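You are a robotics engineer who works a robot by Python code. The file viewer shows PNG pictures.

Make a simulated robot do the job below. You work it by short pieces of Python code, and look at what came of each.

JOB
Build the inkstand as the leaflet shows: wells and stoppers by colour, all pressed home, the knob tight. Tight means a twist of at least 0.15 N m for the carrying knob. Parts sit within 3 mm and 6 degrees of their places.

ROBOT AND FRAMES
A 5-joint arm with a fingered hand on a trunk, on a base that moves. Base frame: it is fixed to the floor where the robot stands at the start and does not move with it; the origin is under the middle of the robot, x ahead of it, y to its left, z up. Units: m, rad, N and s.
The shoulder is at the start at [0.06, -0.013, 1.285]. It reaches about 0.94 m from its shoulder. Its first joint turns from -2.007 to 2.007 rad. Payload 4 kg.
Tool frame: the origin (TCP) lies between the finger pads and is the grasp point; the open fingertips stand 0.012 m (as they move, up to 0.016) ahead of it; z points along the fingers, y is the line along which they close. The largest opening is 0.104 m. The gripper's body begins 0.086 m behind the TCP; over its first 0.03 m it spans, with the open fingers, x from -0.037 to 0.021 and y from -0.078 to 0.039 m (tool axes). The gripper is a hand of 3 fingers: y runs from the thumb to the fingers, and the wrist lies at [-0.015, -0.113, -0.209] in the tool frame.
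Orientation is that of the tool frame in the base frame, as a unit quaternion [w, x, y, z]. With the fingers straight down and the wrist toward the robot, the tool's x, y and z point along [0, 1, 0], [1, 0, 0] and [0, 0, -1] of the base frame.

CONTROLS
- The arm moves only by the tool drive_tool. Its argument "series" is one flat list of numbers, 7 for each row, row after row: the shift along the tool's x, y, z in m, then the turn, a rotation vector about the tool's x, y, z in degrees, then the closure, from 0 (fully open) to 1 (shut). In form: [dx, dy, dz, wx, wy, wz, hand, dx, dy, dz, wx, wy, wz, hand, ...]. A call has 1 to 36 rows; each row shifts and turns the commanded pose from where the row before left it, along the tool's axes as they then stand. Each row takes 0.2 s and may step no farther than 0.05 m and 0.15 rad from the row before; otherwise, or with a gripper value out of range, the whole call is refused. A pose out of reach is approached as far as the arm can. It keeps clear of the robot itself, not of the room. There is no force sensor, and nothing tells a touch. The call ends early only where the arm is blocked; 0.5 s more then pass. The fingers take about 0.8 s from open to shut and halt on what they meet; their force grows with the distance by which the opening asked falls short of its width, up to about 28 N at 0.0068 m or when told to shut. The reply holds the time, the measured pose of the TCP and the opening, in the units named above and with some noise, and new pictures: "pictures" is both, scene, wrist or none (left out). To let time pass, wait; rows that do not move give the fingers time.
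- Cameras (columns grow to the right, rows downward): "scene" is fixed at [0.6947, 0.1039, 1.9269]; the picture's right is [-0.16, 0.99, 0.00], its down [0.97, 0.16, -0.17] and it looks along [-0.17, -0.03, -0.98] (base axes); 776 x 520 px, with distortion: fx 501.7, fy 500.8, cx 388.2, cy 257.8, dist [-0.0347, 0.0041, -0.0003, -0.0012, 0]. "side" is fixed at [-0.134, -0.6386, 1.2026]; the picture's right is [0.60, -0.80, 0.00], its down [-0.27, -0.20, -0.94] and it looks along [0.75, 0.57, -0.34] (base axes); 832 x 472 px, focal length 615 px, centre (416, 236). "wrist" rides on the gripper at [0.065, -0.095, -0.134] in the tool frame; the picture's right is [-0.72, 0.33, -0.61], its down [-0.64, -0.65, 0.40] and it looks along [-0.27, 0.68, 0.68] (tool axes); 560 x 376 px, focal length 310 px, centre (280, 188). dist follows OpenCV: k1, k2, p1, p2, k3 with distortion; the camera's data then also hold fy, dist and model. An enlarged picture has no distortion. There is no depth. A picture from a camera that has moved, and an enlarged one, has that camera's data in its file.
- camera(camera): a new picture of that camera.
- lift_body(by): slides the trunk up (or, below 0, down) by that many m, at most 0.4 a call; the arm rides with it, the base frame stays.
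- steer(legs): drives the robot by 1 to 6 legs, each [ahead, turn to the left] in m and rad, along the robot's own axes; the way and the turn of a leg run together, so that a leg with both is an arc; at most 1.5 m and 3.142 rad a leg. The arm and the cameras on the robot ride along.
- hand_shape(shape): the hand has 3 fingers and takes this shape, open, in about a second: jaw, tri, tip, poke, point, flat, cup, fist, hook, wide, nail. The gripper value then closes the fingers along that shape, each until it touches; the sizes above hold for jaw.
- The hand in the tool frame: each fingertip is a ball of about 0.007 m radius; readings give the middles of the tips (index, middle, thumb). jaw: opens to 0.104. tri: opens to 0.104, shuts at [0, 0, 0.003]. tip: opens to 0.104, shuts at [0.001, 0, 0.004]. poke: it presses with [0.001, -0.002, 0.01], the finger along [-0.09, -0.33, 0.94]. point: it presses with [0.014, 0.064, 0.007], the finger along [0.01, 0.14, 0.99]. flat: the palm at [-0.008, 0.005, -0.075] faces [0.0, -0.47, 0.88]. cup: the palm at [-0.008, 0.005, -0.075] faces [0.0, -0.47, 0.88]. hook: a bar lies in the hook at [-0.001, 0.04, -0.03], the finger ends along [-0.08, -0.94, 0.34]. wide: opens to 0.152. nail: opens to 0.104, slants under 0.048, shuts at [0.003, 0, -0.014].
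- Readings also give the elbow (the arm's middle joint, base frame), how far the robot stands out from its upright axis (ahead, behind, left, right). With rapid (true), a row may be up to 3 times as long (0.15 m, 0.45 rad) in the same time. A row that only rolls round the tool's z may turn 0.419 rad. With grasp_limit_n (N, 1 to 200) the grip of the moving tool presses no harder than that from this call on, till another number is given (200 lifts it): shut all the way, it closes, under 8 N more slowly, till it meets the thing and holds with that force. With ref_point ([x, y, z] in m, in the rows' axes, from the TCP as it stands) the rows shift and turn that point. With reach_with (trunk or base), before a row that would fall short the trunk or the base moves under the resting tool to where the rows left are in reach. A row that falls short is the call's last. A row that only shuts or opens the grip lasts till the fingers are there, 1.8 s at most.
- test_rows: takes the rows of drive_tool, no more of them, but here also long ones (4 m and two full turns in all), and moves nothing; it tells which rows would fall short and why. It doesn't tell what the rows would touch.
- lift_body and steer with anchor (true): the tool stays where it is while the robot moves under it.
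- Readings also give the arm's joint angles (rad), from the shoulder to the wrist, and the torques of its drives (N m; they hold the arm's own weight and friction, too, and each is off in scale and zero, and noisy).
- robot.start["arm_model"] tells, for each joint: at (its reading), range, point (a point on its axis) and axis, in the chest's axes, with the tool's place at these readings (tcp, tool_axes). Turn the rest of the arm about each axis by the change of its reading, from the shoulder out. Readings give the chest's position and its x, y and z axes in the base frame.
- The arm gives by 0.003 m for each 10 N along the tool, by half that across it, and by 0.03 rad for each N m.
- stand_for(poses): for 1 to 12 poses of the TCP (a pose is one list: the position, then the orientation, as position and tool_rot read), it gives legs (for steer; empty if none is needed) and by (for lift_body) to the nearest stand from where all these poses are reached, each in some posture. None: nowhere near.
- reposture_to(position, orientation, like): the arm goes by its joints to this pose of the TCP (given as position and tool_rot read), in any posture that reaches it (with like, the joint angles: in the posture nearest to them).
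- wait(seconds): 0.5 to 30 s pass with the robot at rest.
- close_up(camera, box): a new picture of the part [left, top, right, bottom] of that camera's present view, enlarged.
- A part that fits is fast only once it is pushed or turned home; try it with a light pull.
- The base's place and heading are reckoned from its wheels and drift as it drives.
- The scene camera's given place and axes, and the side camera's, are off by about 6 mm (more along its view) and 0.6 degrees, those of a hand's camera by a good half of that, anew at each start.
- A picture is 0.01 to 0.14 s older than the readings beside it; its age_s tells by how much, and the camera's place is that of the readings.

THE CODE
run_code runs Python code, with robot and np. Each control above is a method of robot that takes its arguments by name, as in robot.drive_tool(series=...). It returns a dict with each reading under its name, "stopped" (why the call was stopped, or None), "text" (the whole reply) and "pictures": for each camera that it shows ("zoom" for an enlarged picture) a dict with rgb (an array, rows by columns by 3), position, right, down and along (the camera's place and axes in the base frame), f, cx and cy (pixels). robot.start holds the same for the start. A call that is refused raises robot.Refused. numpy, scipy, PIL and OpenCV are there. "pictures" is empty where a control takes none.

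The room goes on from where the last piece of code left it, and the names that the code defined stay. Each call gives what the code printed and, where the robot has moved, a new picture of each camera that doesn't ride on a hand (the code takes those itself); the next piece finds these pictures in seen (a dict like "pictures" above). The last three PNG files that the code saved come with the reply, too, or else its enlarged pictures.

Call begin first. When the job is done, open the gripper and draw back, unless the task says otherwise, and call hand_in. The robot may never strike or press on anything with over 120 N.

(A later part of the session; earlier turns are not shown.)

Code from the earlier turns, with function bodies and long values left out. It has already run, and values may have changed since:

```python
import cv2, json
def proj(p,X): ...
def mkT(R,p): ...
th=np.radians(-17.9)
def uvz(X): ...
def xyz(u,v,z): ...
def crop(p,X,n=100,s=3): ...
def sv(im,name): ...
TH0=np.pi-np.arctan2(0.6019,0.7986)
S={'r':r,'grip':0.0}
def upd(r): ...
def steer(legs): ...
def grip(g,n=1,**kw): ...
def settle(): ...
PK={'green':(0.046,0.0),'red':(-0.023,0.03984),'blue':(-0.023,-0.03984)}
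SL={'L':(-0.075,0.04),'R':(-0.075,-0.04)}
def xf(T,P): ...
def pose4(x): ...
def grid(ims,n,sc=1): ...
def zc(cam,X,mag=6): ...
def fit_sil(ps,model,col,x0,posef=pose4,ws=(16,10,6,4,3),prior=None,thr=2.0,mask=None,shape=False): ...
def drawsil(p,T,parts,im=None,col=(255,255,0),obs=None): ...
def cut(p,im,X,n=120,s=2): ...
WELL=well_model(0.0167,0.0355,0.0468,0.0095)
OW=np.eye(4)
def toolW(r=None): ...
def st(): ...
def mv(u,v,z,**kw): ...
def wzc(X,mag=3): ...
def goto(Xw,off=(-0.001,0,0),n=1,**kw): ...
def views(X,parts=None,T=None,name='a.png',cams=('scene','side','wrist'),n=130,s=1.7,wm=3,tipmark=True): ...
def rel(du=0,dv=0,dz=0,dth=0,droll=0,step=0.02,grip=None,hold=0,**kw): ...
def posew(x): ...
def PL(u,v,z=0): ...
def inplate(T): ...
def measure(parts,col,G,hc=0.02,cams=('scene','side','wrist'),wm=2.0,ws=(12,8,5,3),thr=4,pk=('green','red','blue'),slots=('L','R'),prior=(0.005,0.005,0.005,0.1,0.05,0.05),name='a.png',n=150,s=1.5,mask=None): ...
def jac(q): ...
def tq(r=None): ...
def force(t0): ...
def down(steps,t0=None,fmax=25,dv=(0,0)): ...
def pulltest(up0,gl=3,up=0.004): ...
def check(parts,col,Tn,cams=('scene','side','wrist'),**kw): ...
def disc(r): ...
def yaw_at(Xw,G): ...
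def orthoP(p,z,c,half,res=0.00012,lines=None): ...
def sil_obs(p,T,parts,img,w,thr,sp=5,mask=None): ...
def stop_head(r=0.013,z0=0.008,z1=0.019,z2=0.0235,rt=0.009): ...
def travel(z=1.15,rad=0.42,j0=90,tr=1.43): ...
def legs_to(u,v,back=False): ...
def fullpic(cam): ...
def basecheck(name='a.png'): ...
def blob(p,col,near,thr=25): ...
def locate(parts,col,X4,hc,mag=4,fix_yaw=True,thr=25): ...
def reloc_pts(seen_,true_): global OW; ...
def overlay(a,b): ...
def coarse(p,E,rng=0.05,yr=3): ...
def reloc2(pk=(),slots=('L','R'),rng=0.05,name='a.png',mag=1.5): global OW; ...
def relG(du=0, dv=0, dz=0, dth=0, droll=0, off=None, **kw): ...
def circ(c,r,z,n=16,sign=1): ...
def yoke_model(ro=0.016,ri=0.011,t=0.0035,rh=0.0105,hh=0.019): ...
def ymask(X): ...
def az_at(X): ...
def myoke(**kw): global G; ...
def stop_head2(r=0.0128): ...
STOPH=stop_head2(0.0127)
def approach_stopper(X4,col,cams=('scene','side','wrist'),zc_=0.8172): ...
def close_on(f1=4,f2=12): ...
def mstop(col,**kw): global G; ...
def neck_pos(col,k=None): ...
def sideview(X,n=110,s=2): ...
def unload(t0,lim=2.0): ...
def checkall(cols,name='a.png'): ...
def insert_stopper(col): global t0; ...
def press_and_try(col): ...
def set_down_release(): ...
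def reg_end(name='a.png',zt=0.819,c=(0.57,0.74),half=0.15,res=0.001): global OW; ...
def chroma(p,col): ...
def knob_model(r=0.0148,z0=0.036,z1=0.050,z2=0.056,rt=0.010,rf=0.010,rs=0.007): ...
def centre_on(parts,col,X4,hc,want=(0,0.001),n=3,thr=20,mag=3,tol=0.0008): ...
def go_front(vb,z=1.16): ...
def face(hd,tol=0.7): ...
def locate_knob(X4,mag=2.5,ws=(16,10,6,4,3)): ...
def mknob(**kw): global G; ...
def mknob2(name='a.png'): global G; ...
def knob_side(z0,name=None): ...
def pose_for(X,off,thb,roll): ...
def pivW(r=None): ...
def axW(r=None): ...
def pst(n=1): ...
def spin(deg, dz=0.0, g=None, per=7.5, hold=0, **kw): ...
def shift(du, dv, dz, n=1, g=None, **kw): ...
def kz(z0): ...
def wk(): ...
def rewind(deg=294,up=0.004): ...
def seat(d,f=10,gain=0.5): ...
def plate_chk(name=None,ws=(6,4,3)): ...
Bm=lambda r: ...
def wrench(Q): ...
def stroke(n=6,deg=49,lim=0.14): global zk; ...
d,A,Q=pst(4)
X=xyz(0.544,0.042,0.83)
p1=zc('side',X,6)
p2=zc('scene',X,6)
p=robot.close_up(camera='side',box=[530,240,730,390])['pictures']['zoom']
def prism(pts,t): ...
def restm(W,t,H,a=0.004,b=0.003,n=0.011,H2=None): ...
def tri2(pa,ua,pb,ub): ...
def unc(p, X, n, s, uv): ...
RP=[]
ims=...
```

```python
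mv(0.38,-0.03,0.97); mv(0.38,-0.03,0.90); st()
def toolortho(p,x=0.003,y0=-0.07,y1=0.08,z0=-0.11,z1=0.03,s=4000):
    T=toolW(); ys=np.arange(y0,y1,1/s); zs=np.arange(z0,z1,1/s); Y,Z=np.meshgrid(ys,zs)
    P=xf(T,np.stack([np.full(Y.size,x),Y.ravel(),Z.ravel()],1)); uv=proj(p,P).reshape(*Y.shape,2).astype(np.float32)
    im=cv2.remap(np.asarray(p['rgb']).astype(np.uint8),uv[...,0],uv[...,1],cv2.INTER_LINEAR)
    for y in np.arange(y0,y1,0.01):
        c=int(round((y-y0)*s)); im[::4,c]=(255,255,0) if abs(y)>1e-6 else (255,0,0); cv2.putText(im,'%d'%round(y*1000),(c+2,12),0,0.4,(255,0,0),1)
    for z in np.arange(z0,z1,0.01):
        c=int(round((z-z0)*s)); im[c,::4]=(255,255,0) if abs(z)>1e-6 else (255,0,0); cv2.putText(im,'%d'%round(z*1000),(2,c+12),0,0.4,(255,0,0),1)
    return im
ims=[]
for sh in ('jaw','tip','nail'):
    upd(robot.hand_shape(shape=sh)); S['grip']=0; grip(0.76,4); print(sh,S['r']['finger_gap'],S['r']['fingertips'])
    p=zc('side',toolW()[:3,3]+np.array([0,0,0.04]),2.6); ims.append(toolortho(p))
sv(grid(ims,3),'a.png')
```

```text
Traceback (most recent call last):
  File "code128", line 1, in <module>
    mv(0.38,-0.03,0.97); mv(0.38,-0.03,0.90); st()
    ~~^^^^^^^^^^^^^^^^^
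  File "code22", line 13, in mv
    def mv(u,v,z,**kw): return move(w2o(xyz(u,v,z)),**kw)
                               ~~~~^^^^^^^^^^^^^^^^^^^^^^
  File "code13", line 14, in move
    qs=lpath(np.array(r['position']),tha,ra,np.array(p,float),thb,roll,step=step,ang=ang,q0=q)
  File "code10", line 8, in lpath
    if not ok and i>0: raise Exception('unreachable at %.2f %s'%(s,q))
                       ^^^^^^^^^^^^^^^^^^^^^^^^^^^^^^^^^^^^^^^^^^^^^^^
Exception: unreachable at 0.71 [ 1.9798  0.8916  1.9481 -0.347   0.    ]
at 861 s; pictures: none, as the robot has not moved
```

```python
steer([[-0.183,0]]); st()
print(az_at(xyz(0.518,0.042,0.83)),az_at(xyz(0.57,0.042,0.83)))
mv(0.38,-0.06,1.0); mv(0.38,-0.06,0.90); st()
def toolortho(p,x=0.003,y0=-0.07,y1=0.08,z0=-0.11,z1=0.03,s=4000):
    T=toolW(); ys=np.arange(y0,y1,1/s); zs=np.arange(z0,z1,1/s); Y,Z=np.meshgrid(ys,zs)
    P=xf(T,np.stack([np.full(Y.size,x),Y.ravel(),Z.ravel()],1)); uv=proj(p,P).reshape(*Y.shape,2).astype(np.float32)
    im=cv2.remap(np.asarray(p['rgb']).astype(np.uint8),uv[...,0],uv[...,1],cv2.INTER_LINEAR)
    for y in np.arange(y0,y1-1e-4,0.01):
        c=int(round((y-y0)*s)); im[::4,c]=(255,255,0) if abs(y)>1e-6 else (255,0,0); cv2.putText(im,'%d'%round(y*1000),(c+2,12),0,0.4,(255,0,0),1)
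    for z in np.arange(z0,z1-1e-4,0.01):
        c=int(round((z-z0)*s)); im[c,::4]=(255,255,0) if abs(z)>1e-6 else (255,0,0); cv2.putText(im,'%d'%round(z*1000),(2,c+12),0,0.4,(255,0,0),1)
    for t in S['r']['fingertips']: cv2.circle(im,(int((t[1]-y0)*s),int((t[2]-z0)*s)),int(0.007*s),(0,255,255),1)
    return im
ims=[]
for sh in ('jaw','tip','nail'):
    upd(robot.hand_shape(shape=sh)); S['grip']=0; grip(0.76,4); print(sh,S['r']['finger_gap'],S['r']['fingertips'])
    p=zc('side',toolW()[:3,3]+np.array([0,0,0.04]),2.6); ims.append(toolortho(p))
sv(grid(ims,3),'a.png')
```

```text
t 862.5 tcp [ 0.3667 -0.033   0.9989] az -8.6 z-axis [ 0.0059 -0.0023 -1.    ] gap 0.0528 base [-0.1282 -0.0334 91.5625] trunk 1.3308 J [ 1.749  0.784  2.128 -0.422 -0.002] tq [  0.34 -15.75  -2.76  -0.69   0.07]
(np.float64(-0.004048832960937337), np.True_) (np.float64(-0.003306265110599858), np.True_)
t 864.6 tcp [ 0.3775 -0.0632  0.8988] az -11.6 z-axis [-0.0026 -0.003  -1.    ] gap 0.0528 base [-0.1269 -0.0326 91.568 ] trunk 1.3315 J [ 1.803  1.091  1.92  -0.515 -0.005] tq [  1.03 -18.08  -2.03  -0.77   0.02]
jaw 0.0248 [[0.0061, 0.019, 0.0035], [-0.0109, 0.0196, 0.004], [-0.0002, -0.0212, 0.0027]]
tip 0.0254 [[0.0001, 0.019, 0.0048], [-0.0098, -0.0046, -0.048], [-0.0003, -0.0209, 0.003]]
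nail 0.0253 [[0.002, 0.0194, -0.0145], [-0.0098, -0.0046, -0.048], [0.0032, -0.0201, -0.0144]]
at 874 s; pictures: scene, side, a.png
```

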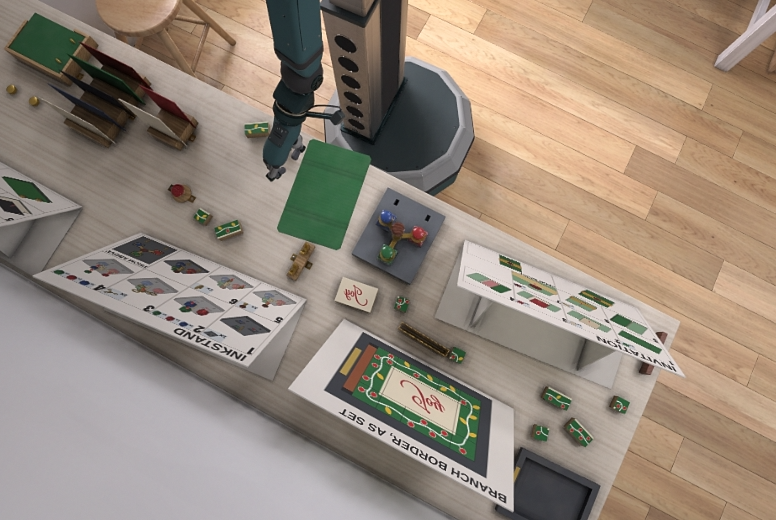

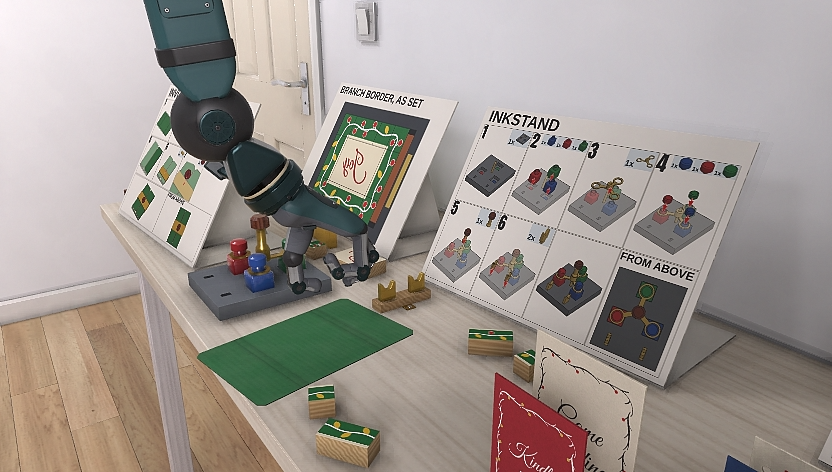

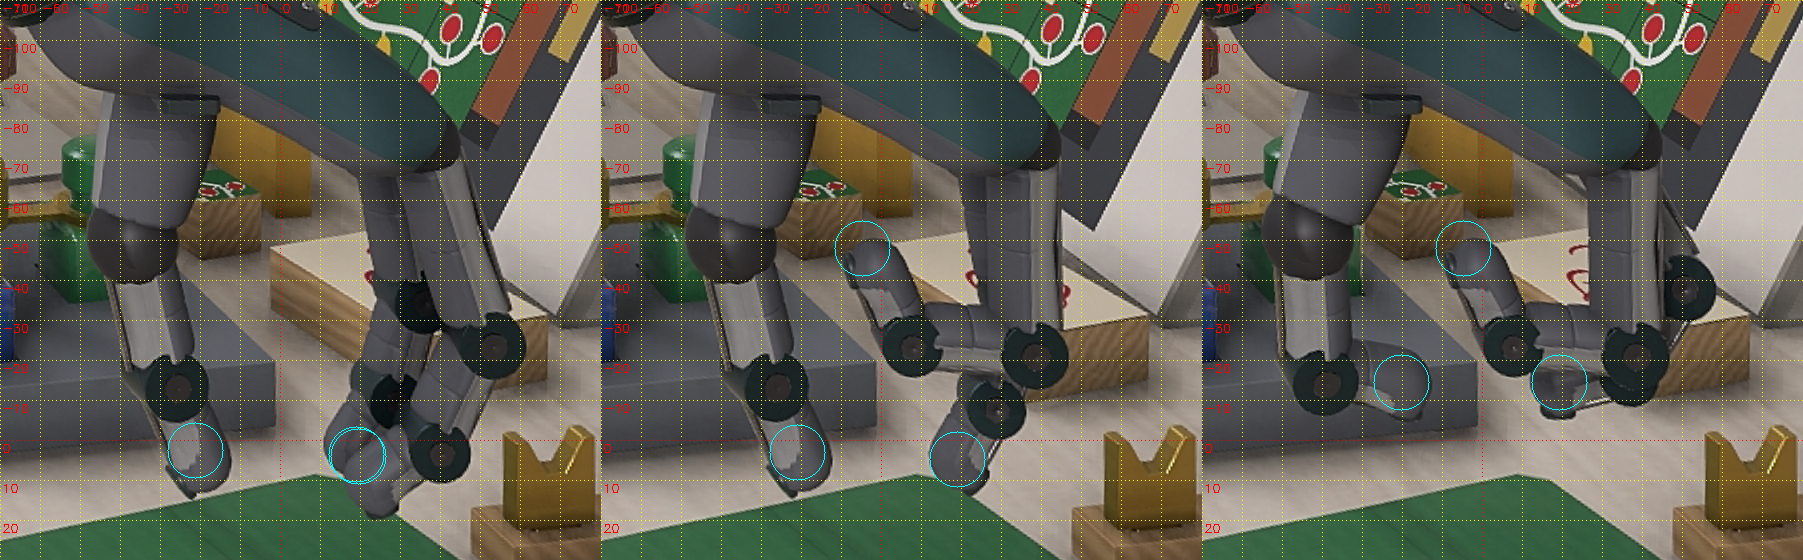

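```python
upd(robot.hand_shape(shape='tip')); S['grip']=0; grip(0.64,3); print(S['r']['finger_gap'],S['r']['fingertips'])
REST=restm(0.025,0.008,0.0265,0.0033,0.0034,0.0102)
THR=TH0-np.radians(12); OFFR=(0,-0.0007,0.0036)
R1=pose4([*RP[0][:3],RP[0][3]]); R2=pose4([*RP[1][:3],RP[1][3]])
for R in (R1,R2):
    for dz in (0.018,0.08): print(pose_for(R[:3,3]+[0,0,dz],OFFR,THR,0.)[1:])
mv(0.42,0.0,0.94)
goto(R1[:3,3]+[0,0,0.065],off=OFFR,thb=THR,roll=0.); st()
BOTH=[xf(R,p) for R in (R1,R2) for p in REST]
print(PK,[ (p.min(0).round(4),p.max(0).round(4)) for p in WELL],[ (p.min(0).round(4),p.max(0).round(4)) for p in STOPH])
ps=views(R1[:3,3]+[0.015,0,0.03],BOTH,np.eye(4),n=170,s=1.5,wm=2.5)
```

```text
0.0387 [[0.0004, 0.026, 0.0036], [-0.0098, -0.0046, -0.048], [-0.0002, -0.0269, 0.0031]]
(array([ 1.5989,  1.4402,  1.3703, -0.5242,  0.    ]), np.True_)
(array([ 1.5989,  1.2663,  1.5244, -0.5044,  0.    ]), np.True_)
(array([ 1.5995,  1.5289,  1.1108, -0.3535,  0.    ]), np.True_)
(array([ 1.5995,  1.3498,  1.2854, -0.3489,  0.    ]), np.True_)
t 879.6 tcp [0.5207 0.0416 0.8827] az -0.2 z-axis [ 0.2098  0.0009 -0.9777] gap 0.0388 base [-0.1267 -0.0326 91.568 ] trunk 1.3315 J [ 1.6    1.306  1.482 -0.503  0.002] tq [  0.21 -19.8   -3.96  -0.94   0.06]
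{'green': (0.046, 0.0), 'red': (-0.023, 0.03984), 'blue': (-0.023, -0.03984)} [(array([-0.0167, -0.0167,  0.    ]), array([0.0167, 0.0167, 0.0355])), (array([-0.0095, -0.0095,  0.0355]), array([0.0095, 0.0095, 0.0468]))] [(array([-0.0127, -0.0127,  0.0084]), array([0.0127, 0.0127, 0.0241]))]
at 880 s; pictures: scene, side, a.png
```

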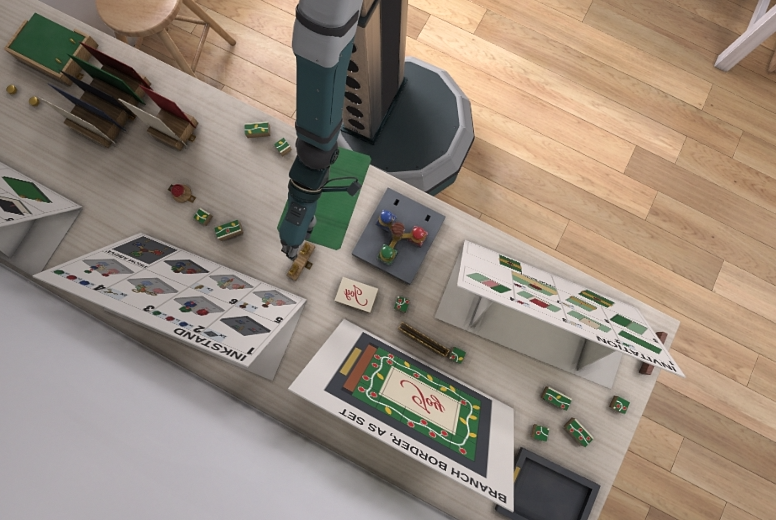

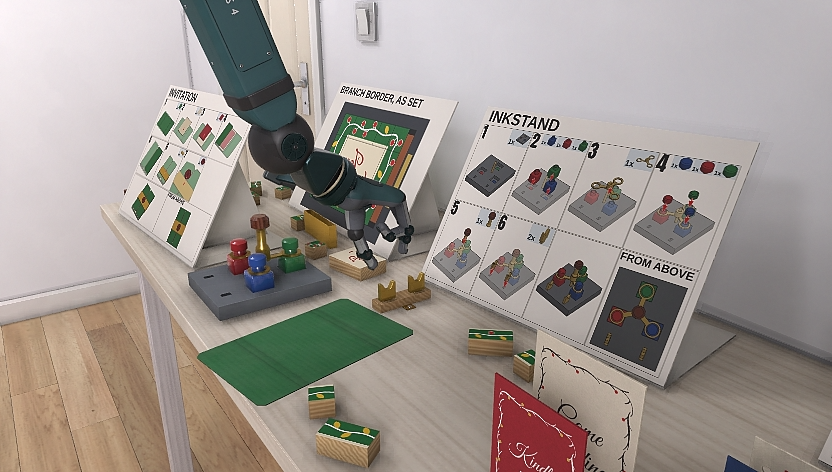

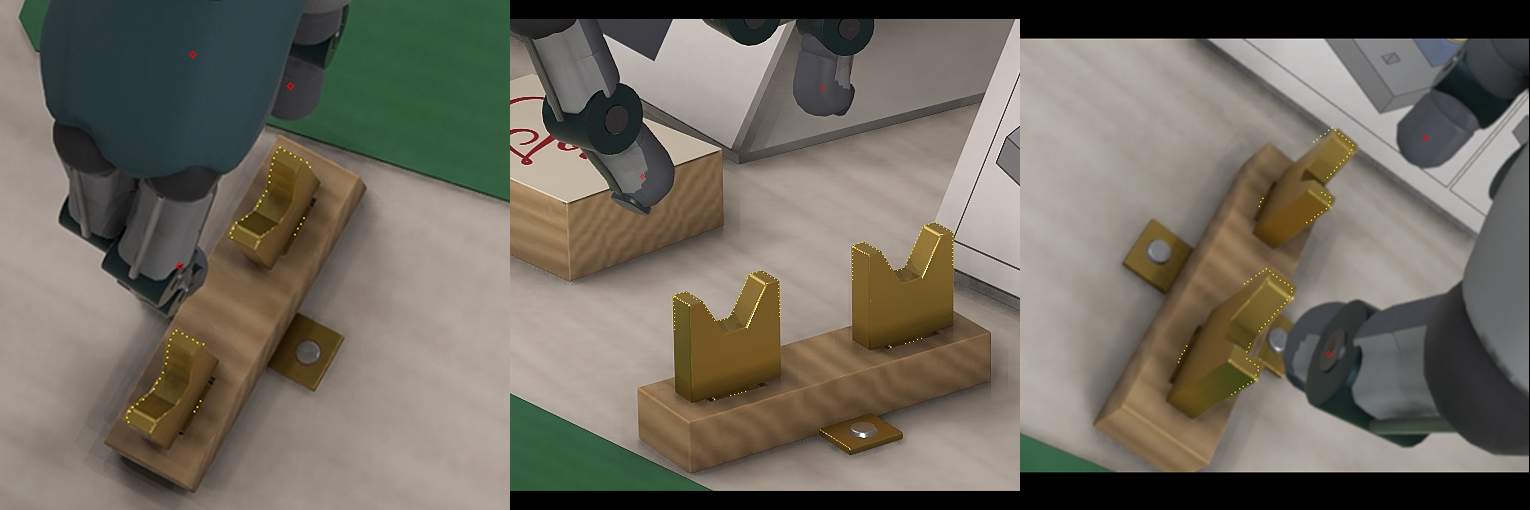

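```python
def restm(W=0.025,t=0.008,H=0.0265,a=0.0033,b=0.0034,n=0.0102,H2=None,ten=None):
    P=[prism([(-W/2,0),(-W/2,H),(-W/2+a,H),(-b,H-n),(-b,0)],t),prism([(W/2,0),(W/2,H),(W/2-a,H),(b,H-n),(b,0)],t),prism([(-b-0.0003,0),(-b-0.0003,H-n),(b+0.0003,H-n),(b+0.0003,0)],t)]
    if ten: P.append(prism([(-ten[0]/2,0.0003),(-ten[0]/2,-ten[2]),(ten[0]/2,-ten[2]),(ten[0]/2,0.0003)],ten[1]))
    return P
REST=restm()
def reloc_rest(Rs,apply=True,name='a.png',ws=(8,5,3),wm=2.2):
    global OW
    Ta=Rs[0]; M=[xf(np.linalg.inv(Ta)@R,p) for R in Rs for p in REST]; X=np.mean([R[:3,3] for R in Rs],0)+[0,0,0.015]
    x0=np.array([*Ta[:3,3],np.arctan2(Ta[1,0],Ta[0,0])]); xs=[]
    for i in range(3):
        settle(); p=wzc(X,wm)
        x=fit_sil([p],M,'rgb',x0,posef=pose4,prior=[0.004,0.004,0.0005,0.01],ws=ws,thr=2.5,mask=lambda X: X[2]>0.001); xs.append(x)
        print('seen off',(uvz(x[:3]-x0[:3])*1000).round(1),'yaw %.2f'%np.degrees(x[3]-x0[3]),S['fit'])
    sv(drawsil(p,pose4(x),M,obs=S['obs'][0]),name); x=np.mean(xs,0); x[2]=x0[2]
    if apply: OW=mkT(np.eye(3),x0[:3]-x[:3])@OW
goto(R1[:3,3]+[0,0,0.05],off=OFFR); 
reloc_rest([R1,R2])
```

```text
seen off [ 2.2 -0.5 -0.2] yaw -0.31 (np.float64(0.32), [77])
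seen off [ 2.3 -0.4 -0.3] yaw -0.23 (np.float64(0.34), [76])
seen off [ 2.3 -0.4 -0.3] yaw -0.24 (np.float64(0.32), [76])
at 882 s; pictures: scene, side, a.png
```

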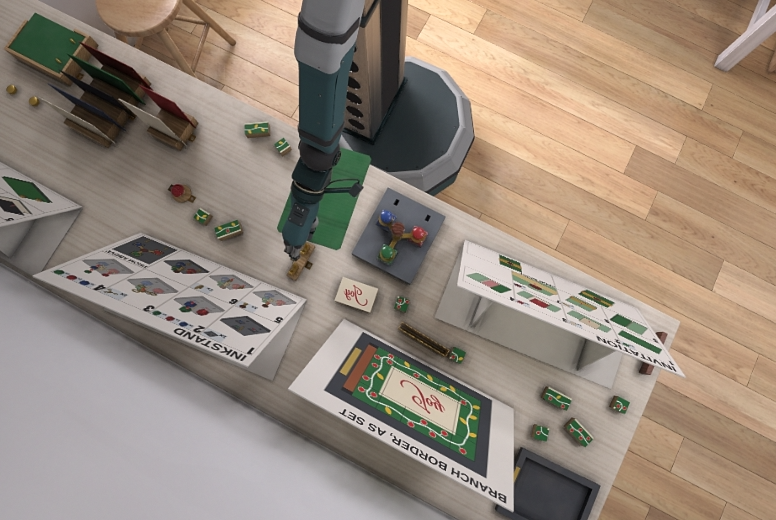

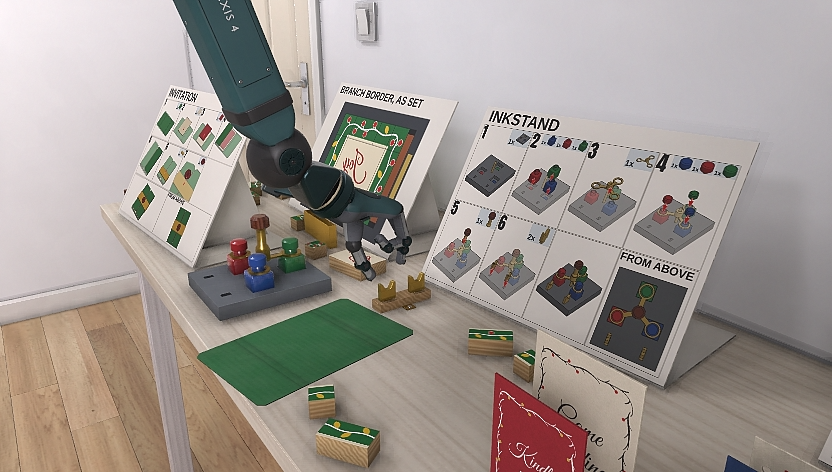

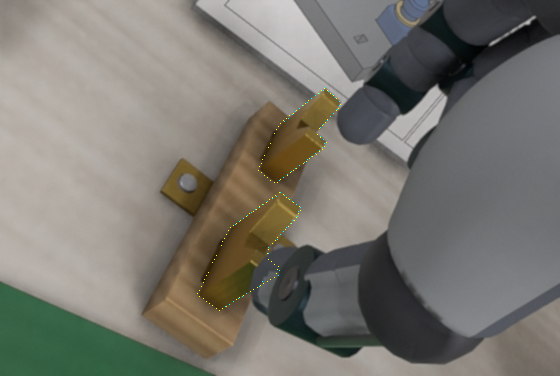

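```python
def offW(off): return xf(toolW(),np.array(off,float))[0]
d=uvz(R1[:3,3]+[0,0,0.018]-offW(OFFR)); print(d)
rel(d[0],d[1],0); rel(0,0,d[2],step=0.01); st(); print(uvz(offW(OFFR)-R1[:3,3])*1000)
ps=views(R1[:3,3]+[0.0,0,0.02],BOTH,np.eye(4),n=130,s=2,wm=3)
```

```text
[ 0.0018 -0.0017 -0.0314]
t 883.5 tcp [0.5161 0.0432 0.8354] az -0.2 z-axis [ 0.2109  0.0025 -0.9775] gap 0.0388 base [-0.129  -0.0322 91.568 ] trunk 1.3315 J [ 1.599  1.438  1.368 -0.522  0.003] tq [  0.64 -20.29  -3.86  -0.97   0.08]
[-1.9502  1.3542 19.1398]
at 883 s; pictures: scene, side, a.png
```

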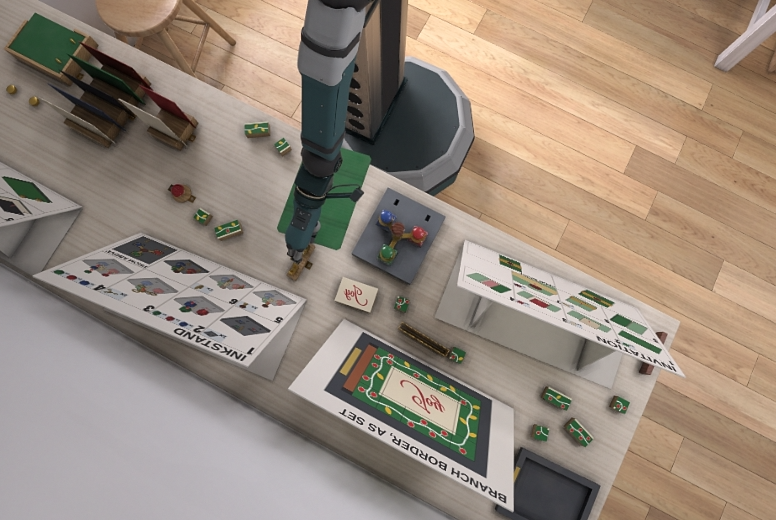

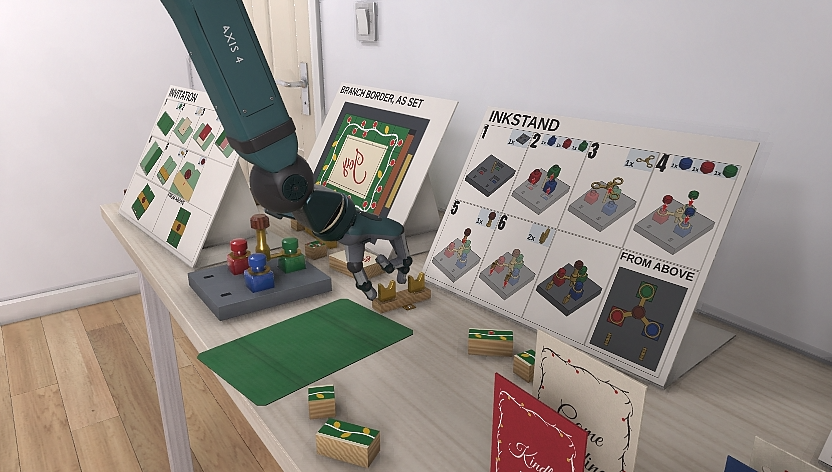

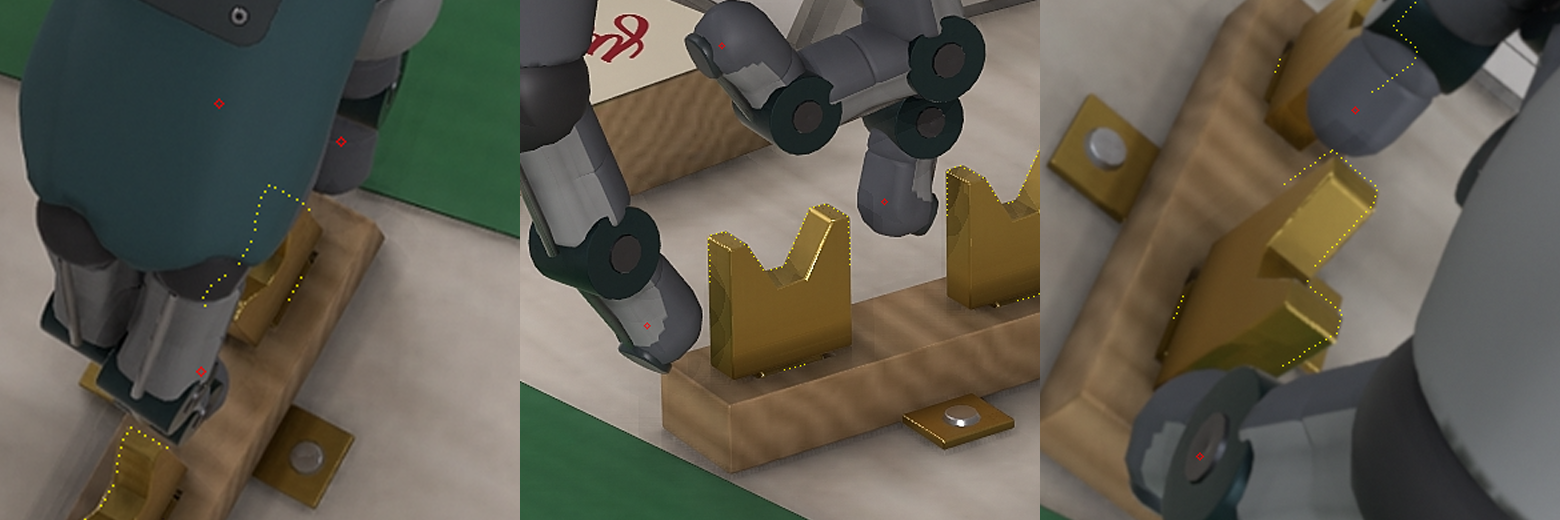

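```python
reloc_rest([R1],wm=3,name='b.png'); e=uvz(offW(OFFR)-R1[:3,3]); print(e*1000)
rel(-e[0],-e[1],0.0172-e[2]); 
reloc_rest([R1],wm=3,name='b.png'); e=uvz(offW(OFFR)-R1[:3,3]); print(e*1000)
```

```text
seen off [ 0.3 -0.9 -0.2] yaw 0.10 (np.float64(0.35), [64])
seen off [ 0.3 -1.  -0.2] yaw 0.15 (np.float64(0.39), [64])
seen off [ 0.3 -1.  -0.2] yaw 0.15 (np.float64(0.34), [64])
[-2.1638  2.3542 19.3398]
seen off [ 0.5 -0.3 -0.4] yaw -0.03 (np.float64(0.37), [63])
seen off [ 0.5 -0.3 -0.4] yaw 0.00 (np.float64(0.39), [64])
seen off [ 0.5 -0.3 -0.4] yaw 0.00 (np.float64(0.36), [62])
[ 1.6923 -0.004  16.2397]
at 887 s; pictures: scene, side, b.png
```

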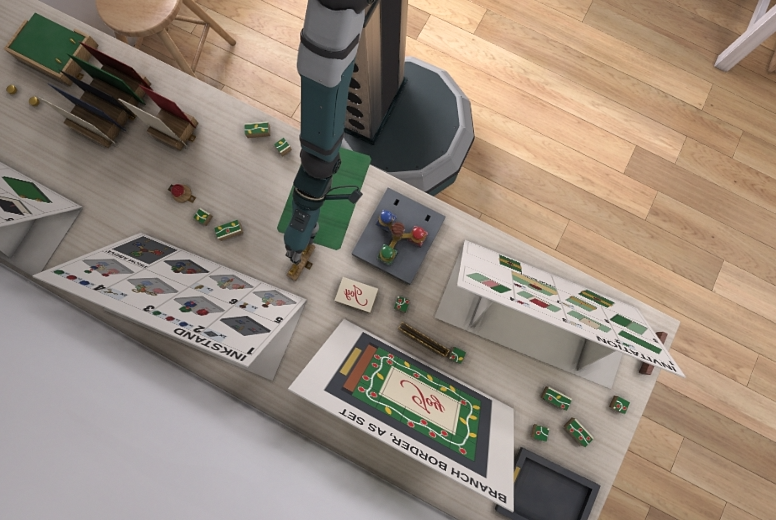

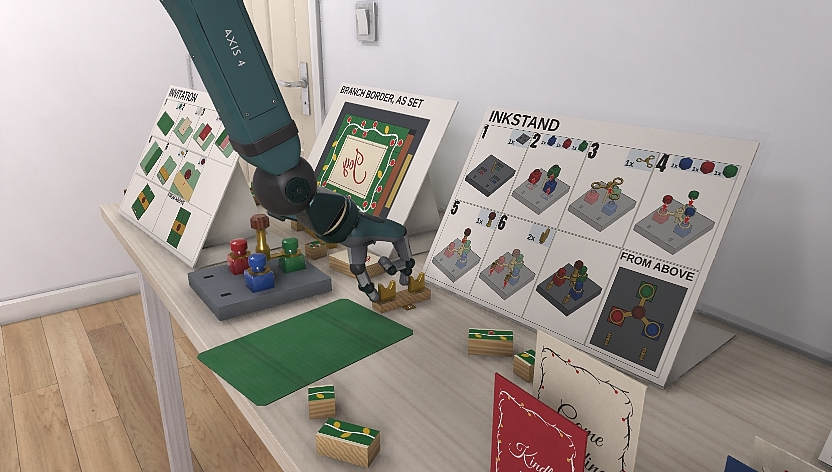

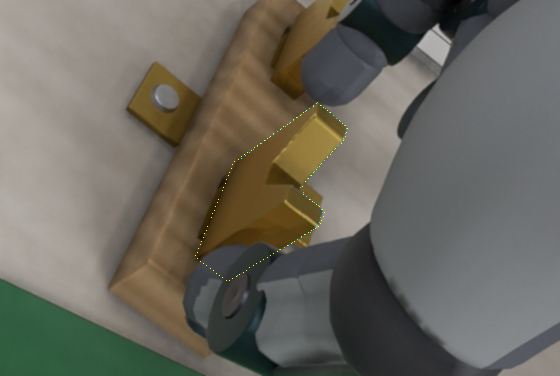

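```python
rel(-0.0007,-0.0002,0); t0=tq()
close_on(3,12); print(force(t0).round(1)); st()
p=zc('side',R1[:3,3]+[0,0,0.02]); pw=wzc(R1[:3,3]+[0,0,0.015],3)
x=fit_sil([p,pw],REST,'rgb',[*R1[:3,3],RP[0][3],0,0],posef=posew,prior=[0.002,0.002,0.002,0.05,0.05,0.05],ws=(8,5,3),thr=2.5); print(uvz(x[:3]-R1[:3,3])*1000,inplate(posew(x))[1:],S['fit'])
sv(grid([cut(p,drawsil(p,R1,REST),R1[:3,3]+[0,0,0.02],180,2),cut(pw,drawsil(pw,R1,REST),R1[:3,3]+[0,0,0.015],180,2)],2),'a.png')
```

```text
0.0226 [[0.0003, 0.0149, 0.0039], [-0.0095, -0.0026, -0.05], [-0.0001, -0.0225, 0.0032]]
0.0194 [[0.0008, 0.014, 0.0036], [-0.0072, -0.0031, -0.0571], [0.0002, -0.0222, 0.0025]]
[-1.3 -0.7  1.8]
t 890.1 tcp [0.5178 0.0419 0.8341] az -0.3 z-axis [ 0.2101 -0.002  -0.9777] gap 0.0194 base [-0.1299 -0.0309 91.568 ] trunk 1.3315 J [ 1.602  1.447  1.353 -0.515  0.002] tq [  0.72 -20.2   -3.75  -0.79   0.03]
[0.4759 0.4377 0.1468] (np.float64(1.3789908362538192), array([-1.8512,  1.2297])) (np.float64(0.58), [67, 82])
at 890 s; pictures: scene, side, a.png
```

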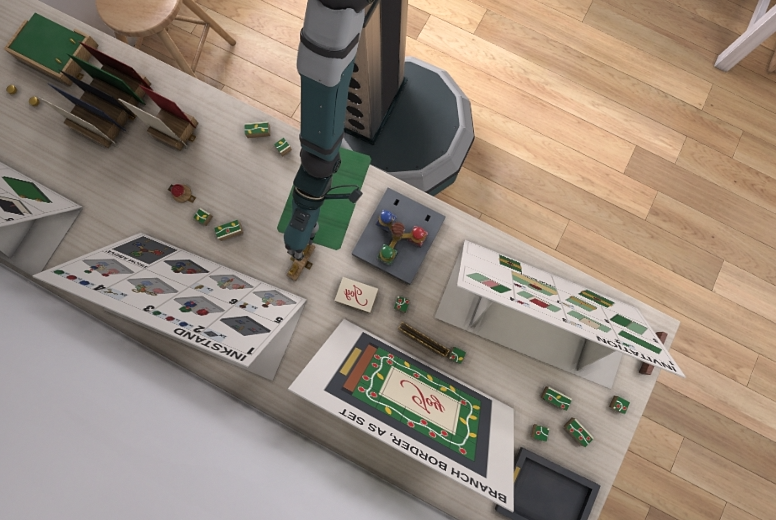

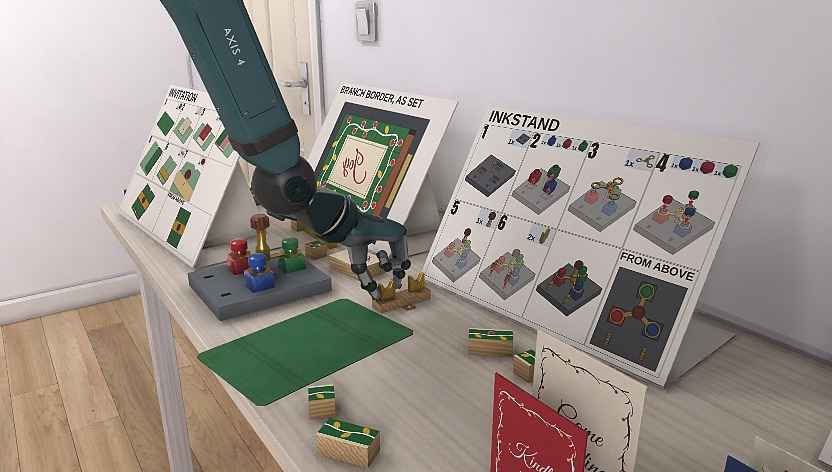

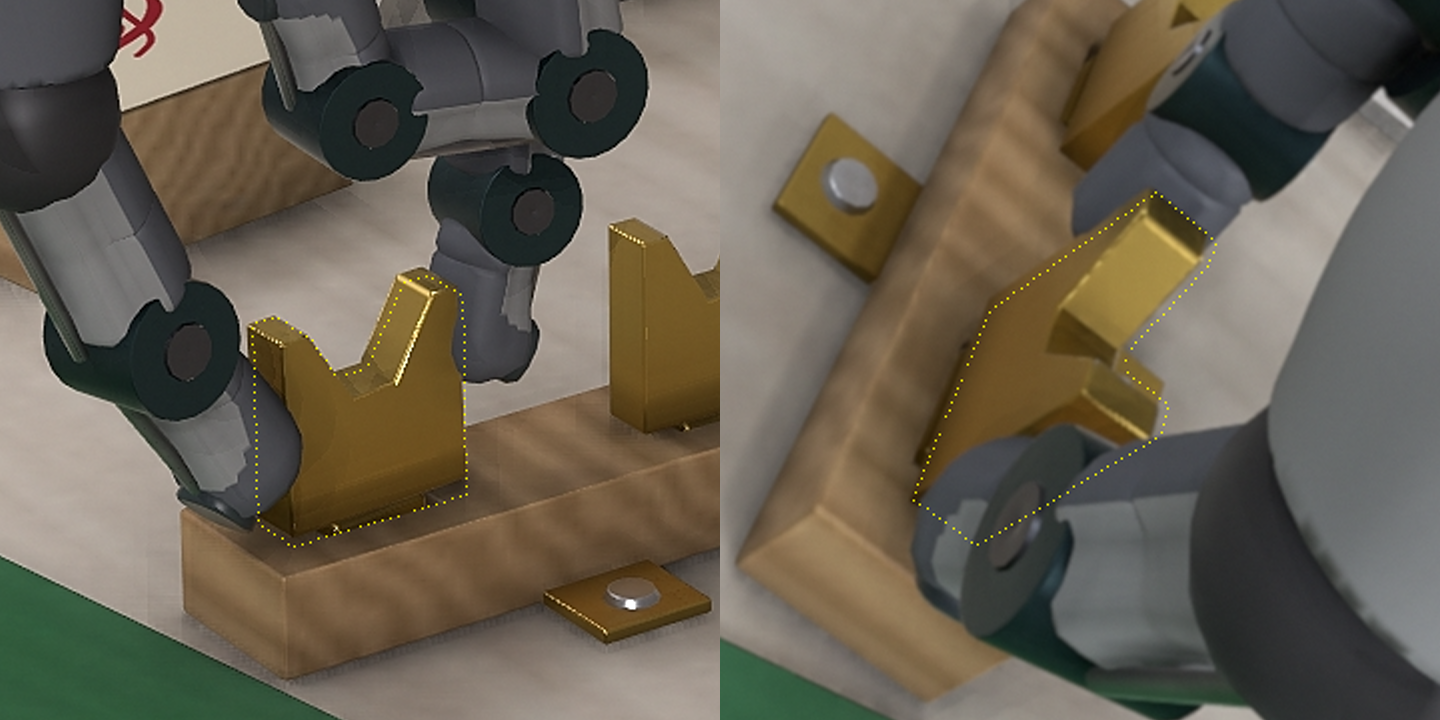

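```python
for dz in (0.002,0.003,0.003,0.004):
    rel(0,0,dz); F=force(t0); print(F.round(1),S['r']['finger_gap'])
    if F[2]<-10: break
else:
    rel(0,0,0.02,step=0.01)
st(); print(S['r']['fingertips'])
X=offW(OFFR)+[0,0,-0.008]
p=zc('side',X); pw=wzc(X,3)
sv(grid([crop(p,X,180,2),crop(pw,X,180,2)],2),'a.png')
```

```text
[-2.3 -0.6  2. ] 0.0194
[-0.8 -0.5  0.8] 0.0195
[-0.8 -0.6 -0.4] 0.0195
[-0.2 -0.4 -0.1] 0.0195
t 893.5 tcp [0.5177 0.04   0.8662] az -0.3 z-axis [ 0.2128 -0.0016 -0.9771] gap 0.0195 base [-0.1299 -0.0309 91.568 ] trunk 1.3315 J [ 1.604  1.356  1.44  -0.511  0.   ] tq [  1.13 -20.85  -3.74  -0.84   0.01]
[[0.0007, 0.0131, 0.0037], [-0.0077, -0.0027, -0.0579], [0.0006, -0.0216, 0.0028]]
at 893 s; pictures: scene, side, a.png
```

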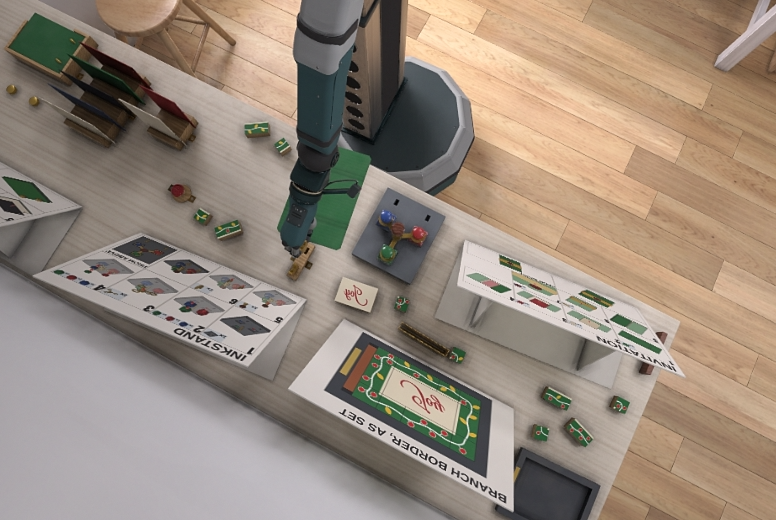

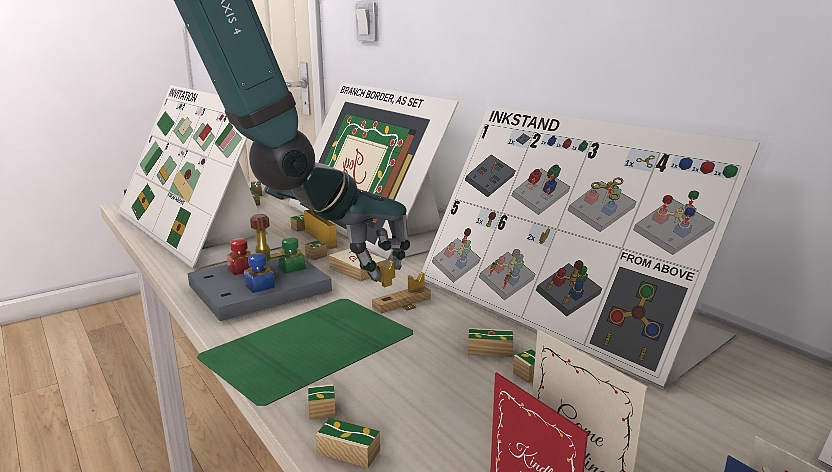

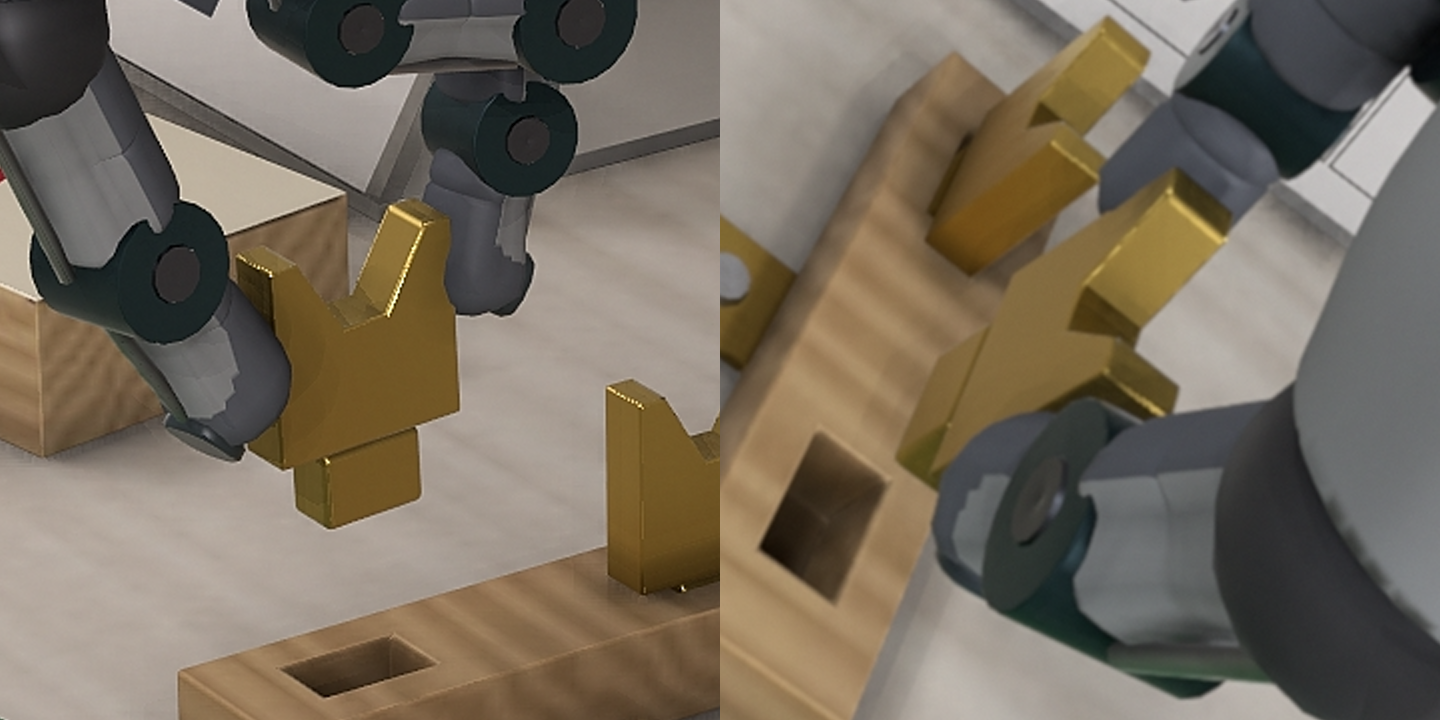

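```python
G=np.linalg.inv(toolW())@mkT(np.eye(3),[0,0,0.032])@R1
rel(-0.10,0,0.0,step=0.015); settle()
T=toolW()@G; X=xf(T,np.array([0,0,0.008]))[0]
p=zc('side',X); pw=wzc(X,3)
def restT(x): return restm(ten=x[6:9])
x0=[*T[:3,3],np.arctan2(T[1,0],T[0,0]),0,0,0.013,0.008,0.009]
x=fit_sil([p,pw],restT,'brass',x0,posef=posew,prior=[0.003,0.003,0.003,0.08,0.08,0.08,0.002,0.001,0.002],ws=(16,10,6,4,3),thr=2,shape=True)
print(uvz(x[:3]-T[:3,3])*1000,inplate(posew(x))[1:],x[6:]*1000,S['fit'])
sv(grid([cut(q,drawsil(q,posew(x),restT(x),obs=o),X,180,2) for q,o in zip((p,pw),S['obs'])],2),'a.png')
```

```text
Traceback (most recent call last):
  File "code21", line 53, in fit_sil
    obs=[sil_obs(p,posef(x),mk(x),im,w,thr,mask=mask) for p,im in zip(ps,imgs)]
                            ~~^^^
  File "code21", line 51, in <lambda>
    mk=(lambda x: model(x)) if shape else (lambda x: model)
                  ~~~~~^^^
  File "code136", line 5, in restT
    def restT(x): return restm(ten=x[6:9])
                         ~~~~~^^^^^^^^^^^^
  File "code131", line 3, in restm
    if ten: P.append(prism([(-ten[0]/2,0.0003),(-ten[0]/2,-ten[2]),(ten[0]/2,-ten[2]),(ten[0]/2,0.0003)],ten[1]))
       ^^^
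ValueError: The truth value of an array with more than one element is ambiguous. Use a.any() or a.all()
at 896 s; pictures: scene, side, 1578_zoom.png, 1579_zoom.png
```

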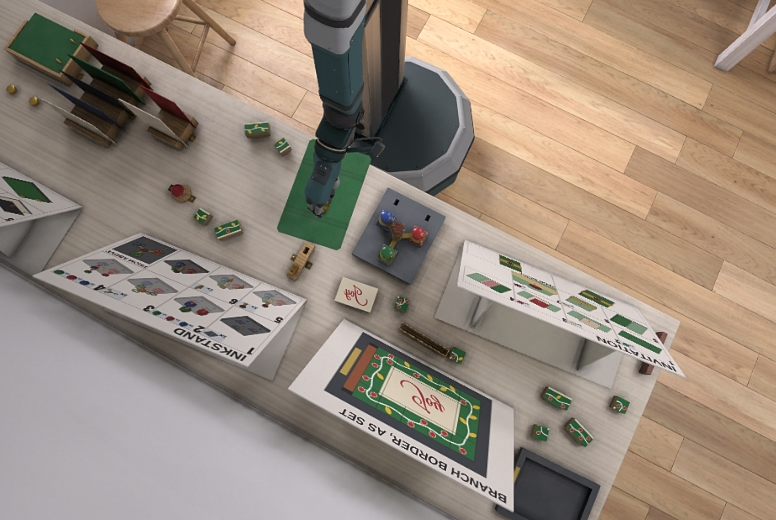

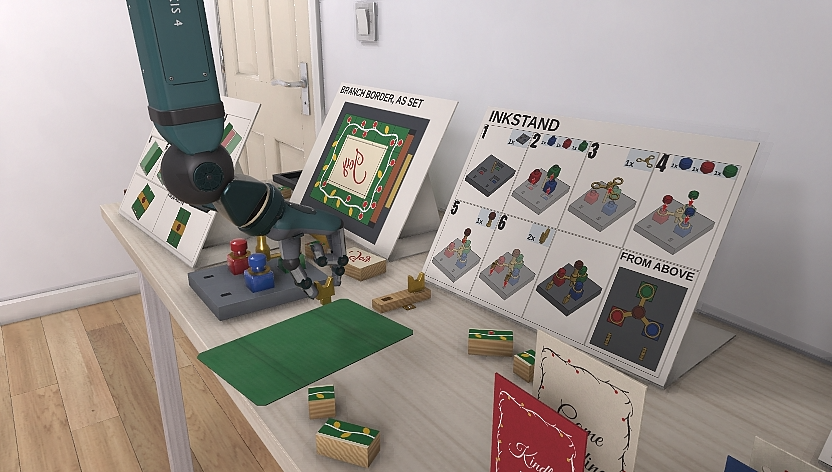

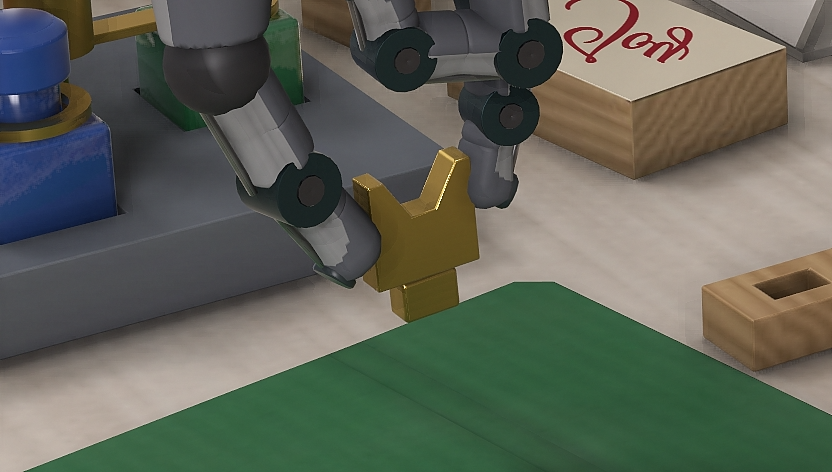

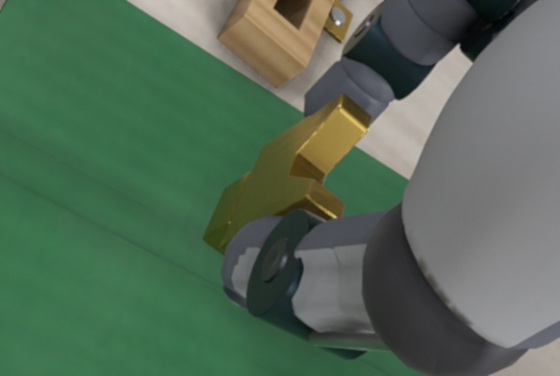

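```python
def restT(x): return restm(ten=list(x[6:9]))
rmask=lambda X: not(X[0]<-0.011 and 0.002<X[2]<0.024)
x=fit_sil([p,pw],restT,'brass',x0,posef=posew,prior=[0.003,0.003,0.003,0.08,0.08,0.08,0.002,0.001,0.002],ws=(16,10,6,4,3),thr=2,shape=True,mask=rmask)
print(uvz(x[:3]-T[:3,3])*1000,inplate(posew(x))[1:],x[6:]*1000,S['fit'])
sv(grid([cut(q,drawsil(q,posew(x),restT(x),obs=o),X,150,2.5) for q,o in zip((p,pw),S['obs'])],2),'a.png')
```

```text
[ 0.6734 -0.6603 -0.9683] (np.float64(-0.15257471131401112), array([-2.8645, -0.387 ])) [13.0554  7.6593  9.1325] (np.float64(0.47), [87, 74])
at 896 s; pictures: a.png
```

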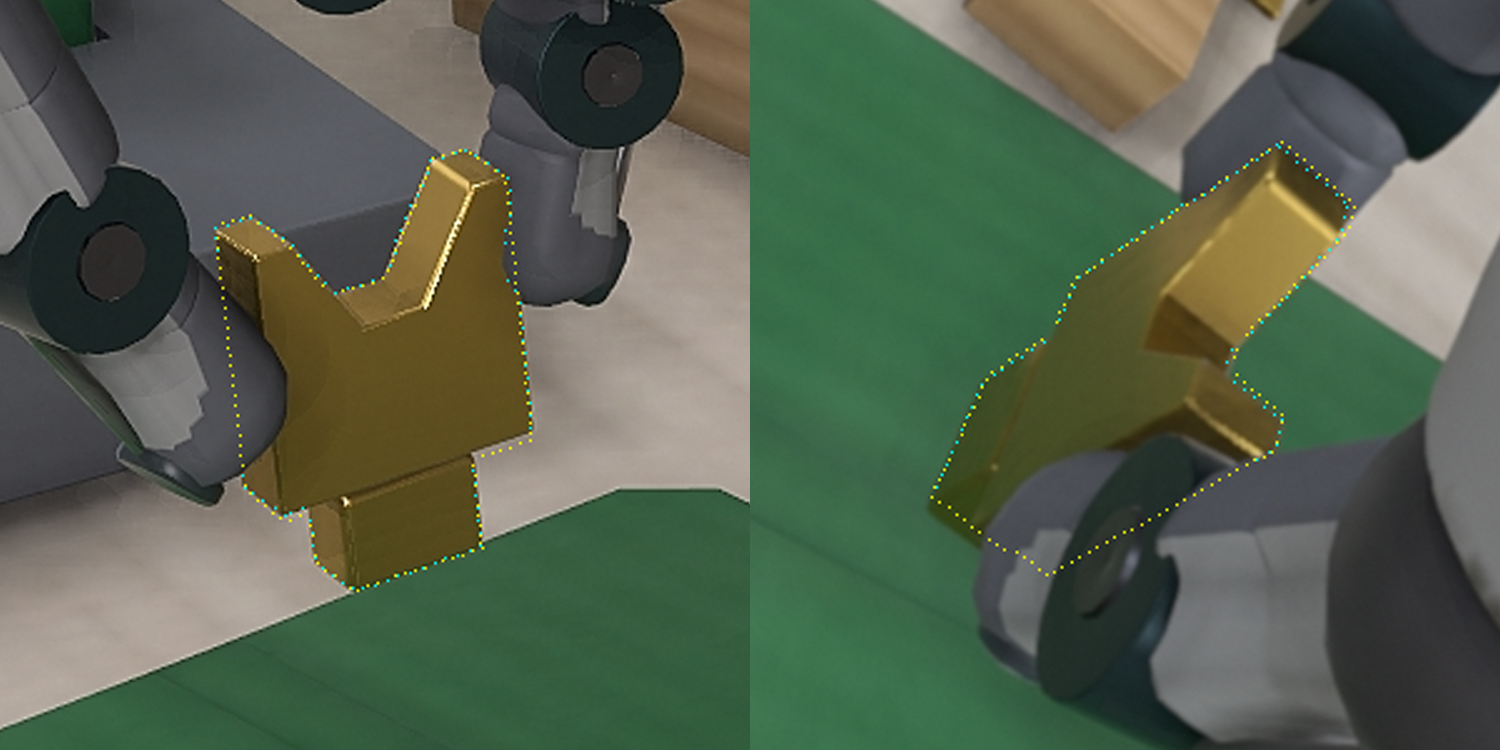

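```python
def restS(x): return restm(W=x[9],t=x[10],H=x[11],ten=[x[6],x[7],x[8]])
x0=[*x[:6],0.0138,0.008,0.0098,0.025,0.008,0.026]
x=fit_sil([p,pw],restS,'brass',x0,posef=posew,prior=[0.003,0.003,0.003,0.08,0.08,0.08,0.002,0.001,0.002,0.001,0.001,0.002],ws=(8,6,4,3),thr=2,shape=True,mask=rmask)
print(uvz(x[:3]-T[:3,3])*1000,inplate(posew(x))[1:],x[6:]*1000,S['fit'])
sv(grid([cut(q,drawsil(q,posew(x),restS(x),obs=o),X,150,2.) for q,o in zip((p,pw),S['obs'])],2),'b.png')
RESTT=restS(x); XS=x.copy(); G=np.linalg.inv(pw['T'])@posew(x); print(G.round(4))
rel(0,0,0.095,step=0.02); rel(-0.11,0,0,dth=3,step=0.02); st()
print(uvz(PL(*SL['L'],0)),yaw_at(offW(G[:3,3]),G))
```

```text
[ 0.5593 -0.6553 -0.1793] (np.float64(0.34689683573781105), array([-3.3286, -0.4733])) [13.0825  7.6761  9.9156 25.0255  8.0808 25.4587] (np.float64(0.43), [91, 75])
[[-0.0016  1.     -0.0071  0.0015]
 [ 0.9884  0.0027  0.1516 -0.0033]
 [ 0.1516 -0.0068 -0.9884  0.021 ]
 [ 0.      0.      0.      1.    ]]
t 899.0 tcp [0.309  0.0416 0.9599] az -0.4 z-axis [ 0.1588  0.0002 -0.9873] gap 0.0196 base [-0.1299 -0.0308 91.568 ] trunk 1.3315 J [ 1.606  0.929  2.313 -0.902  0.   ] tq [  1.32 -15.26  -1.    -0.88  -0.03]
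[0.3263 0.2536 0.8231] 0.1866825125072798
at 899 s; pictures: scene, side, b.png
```

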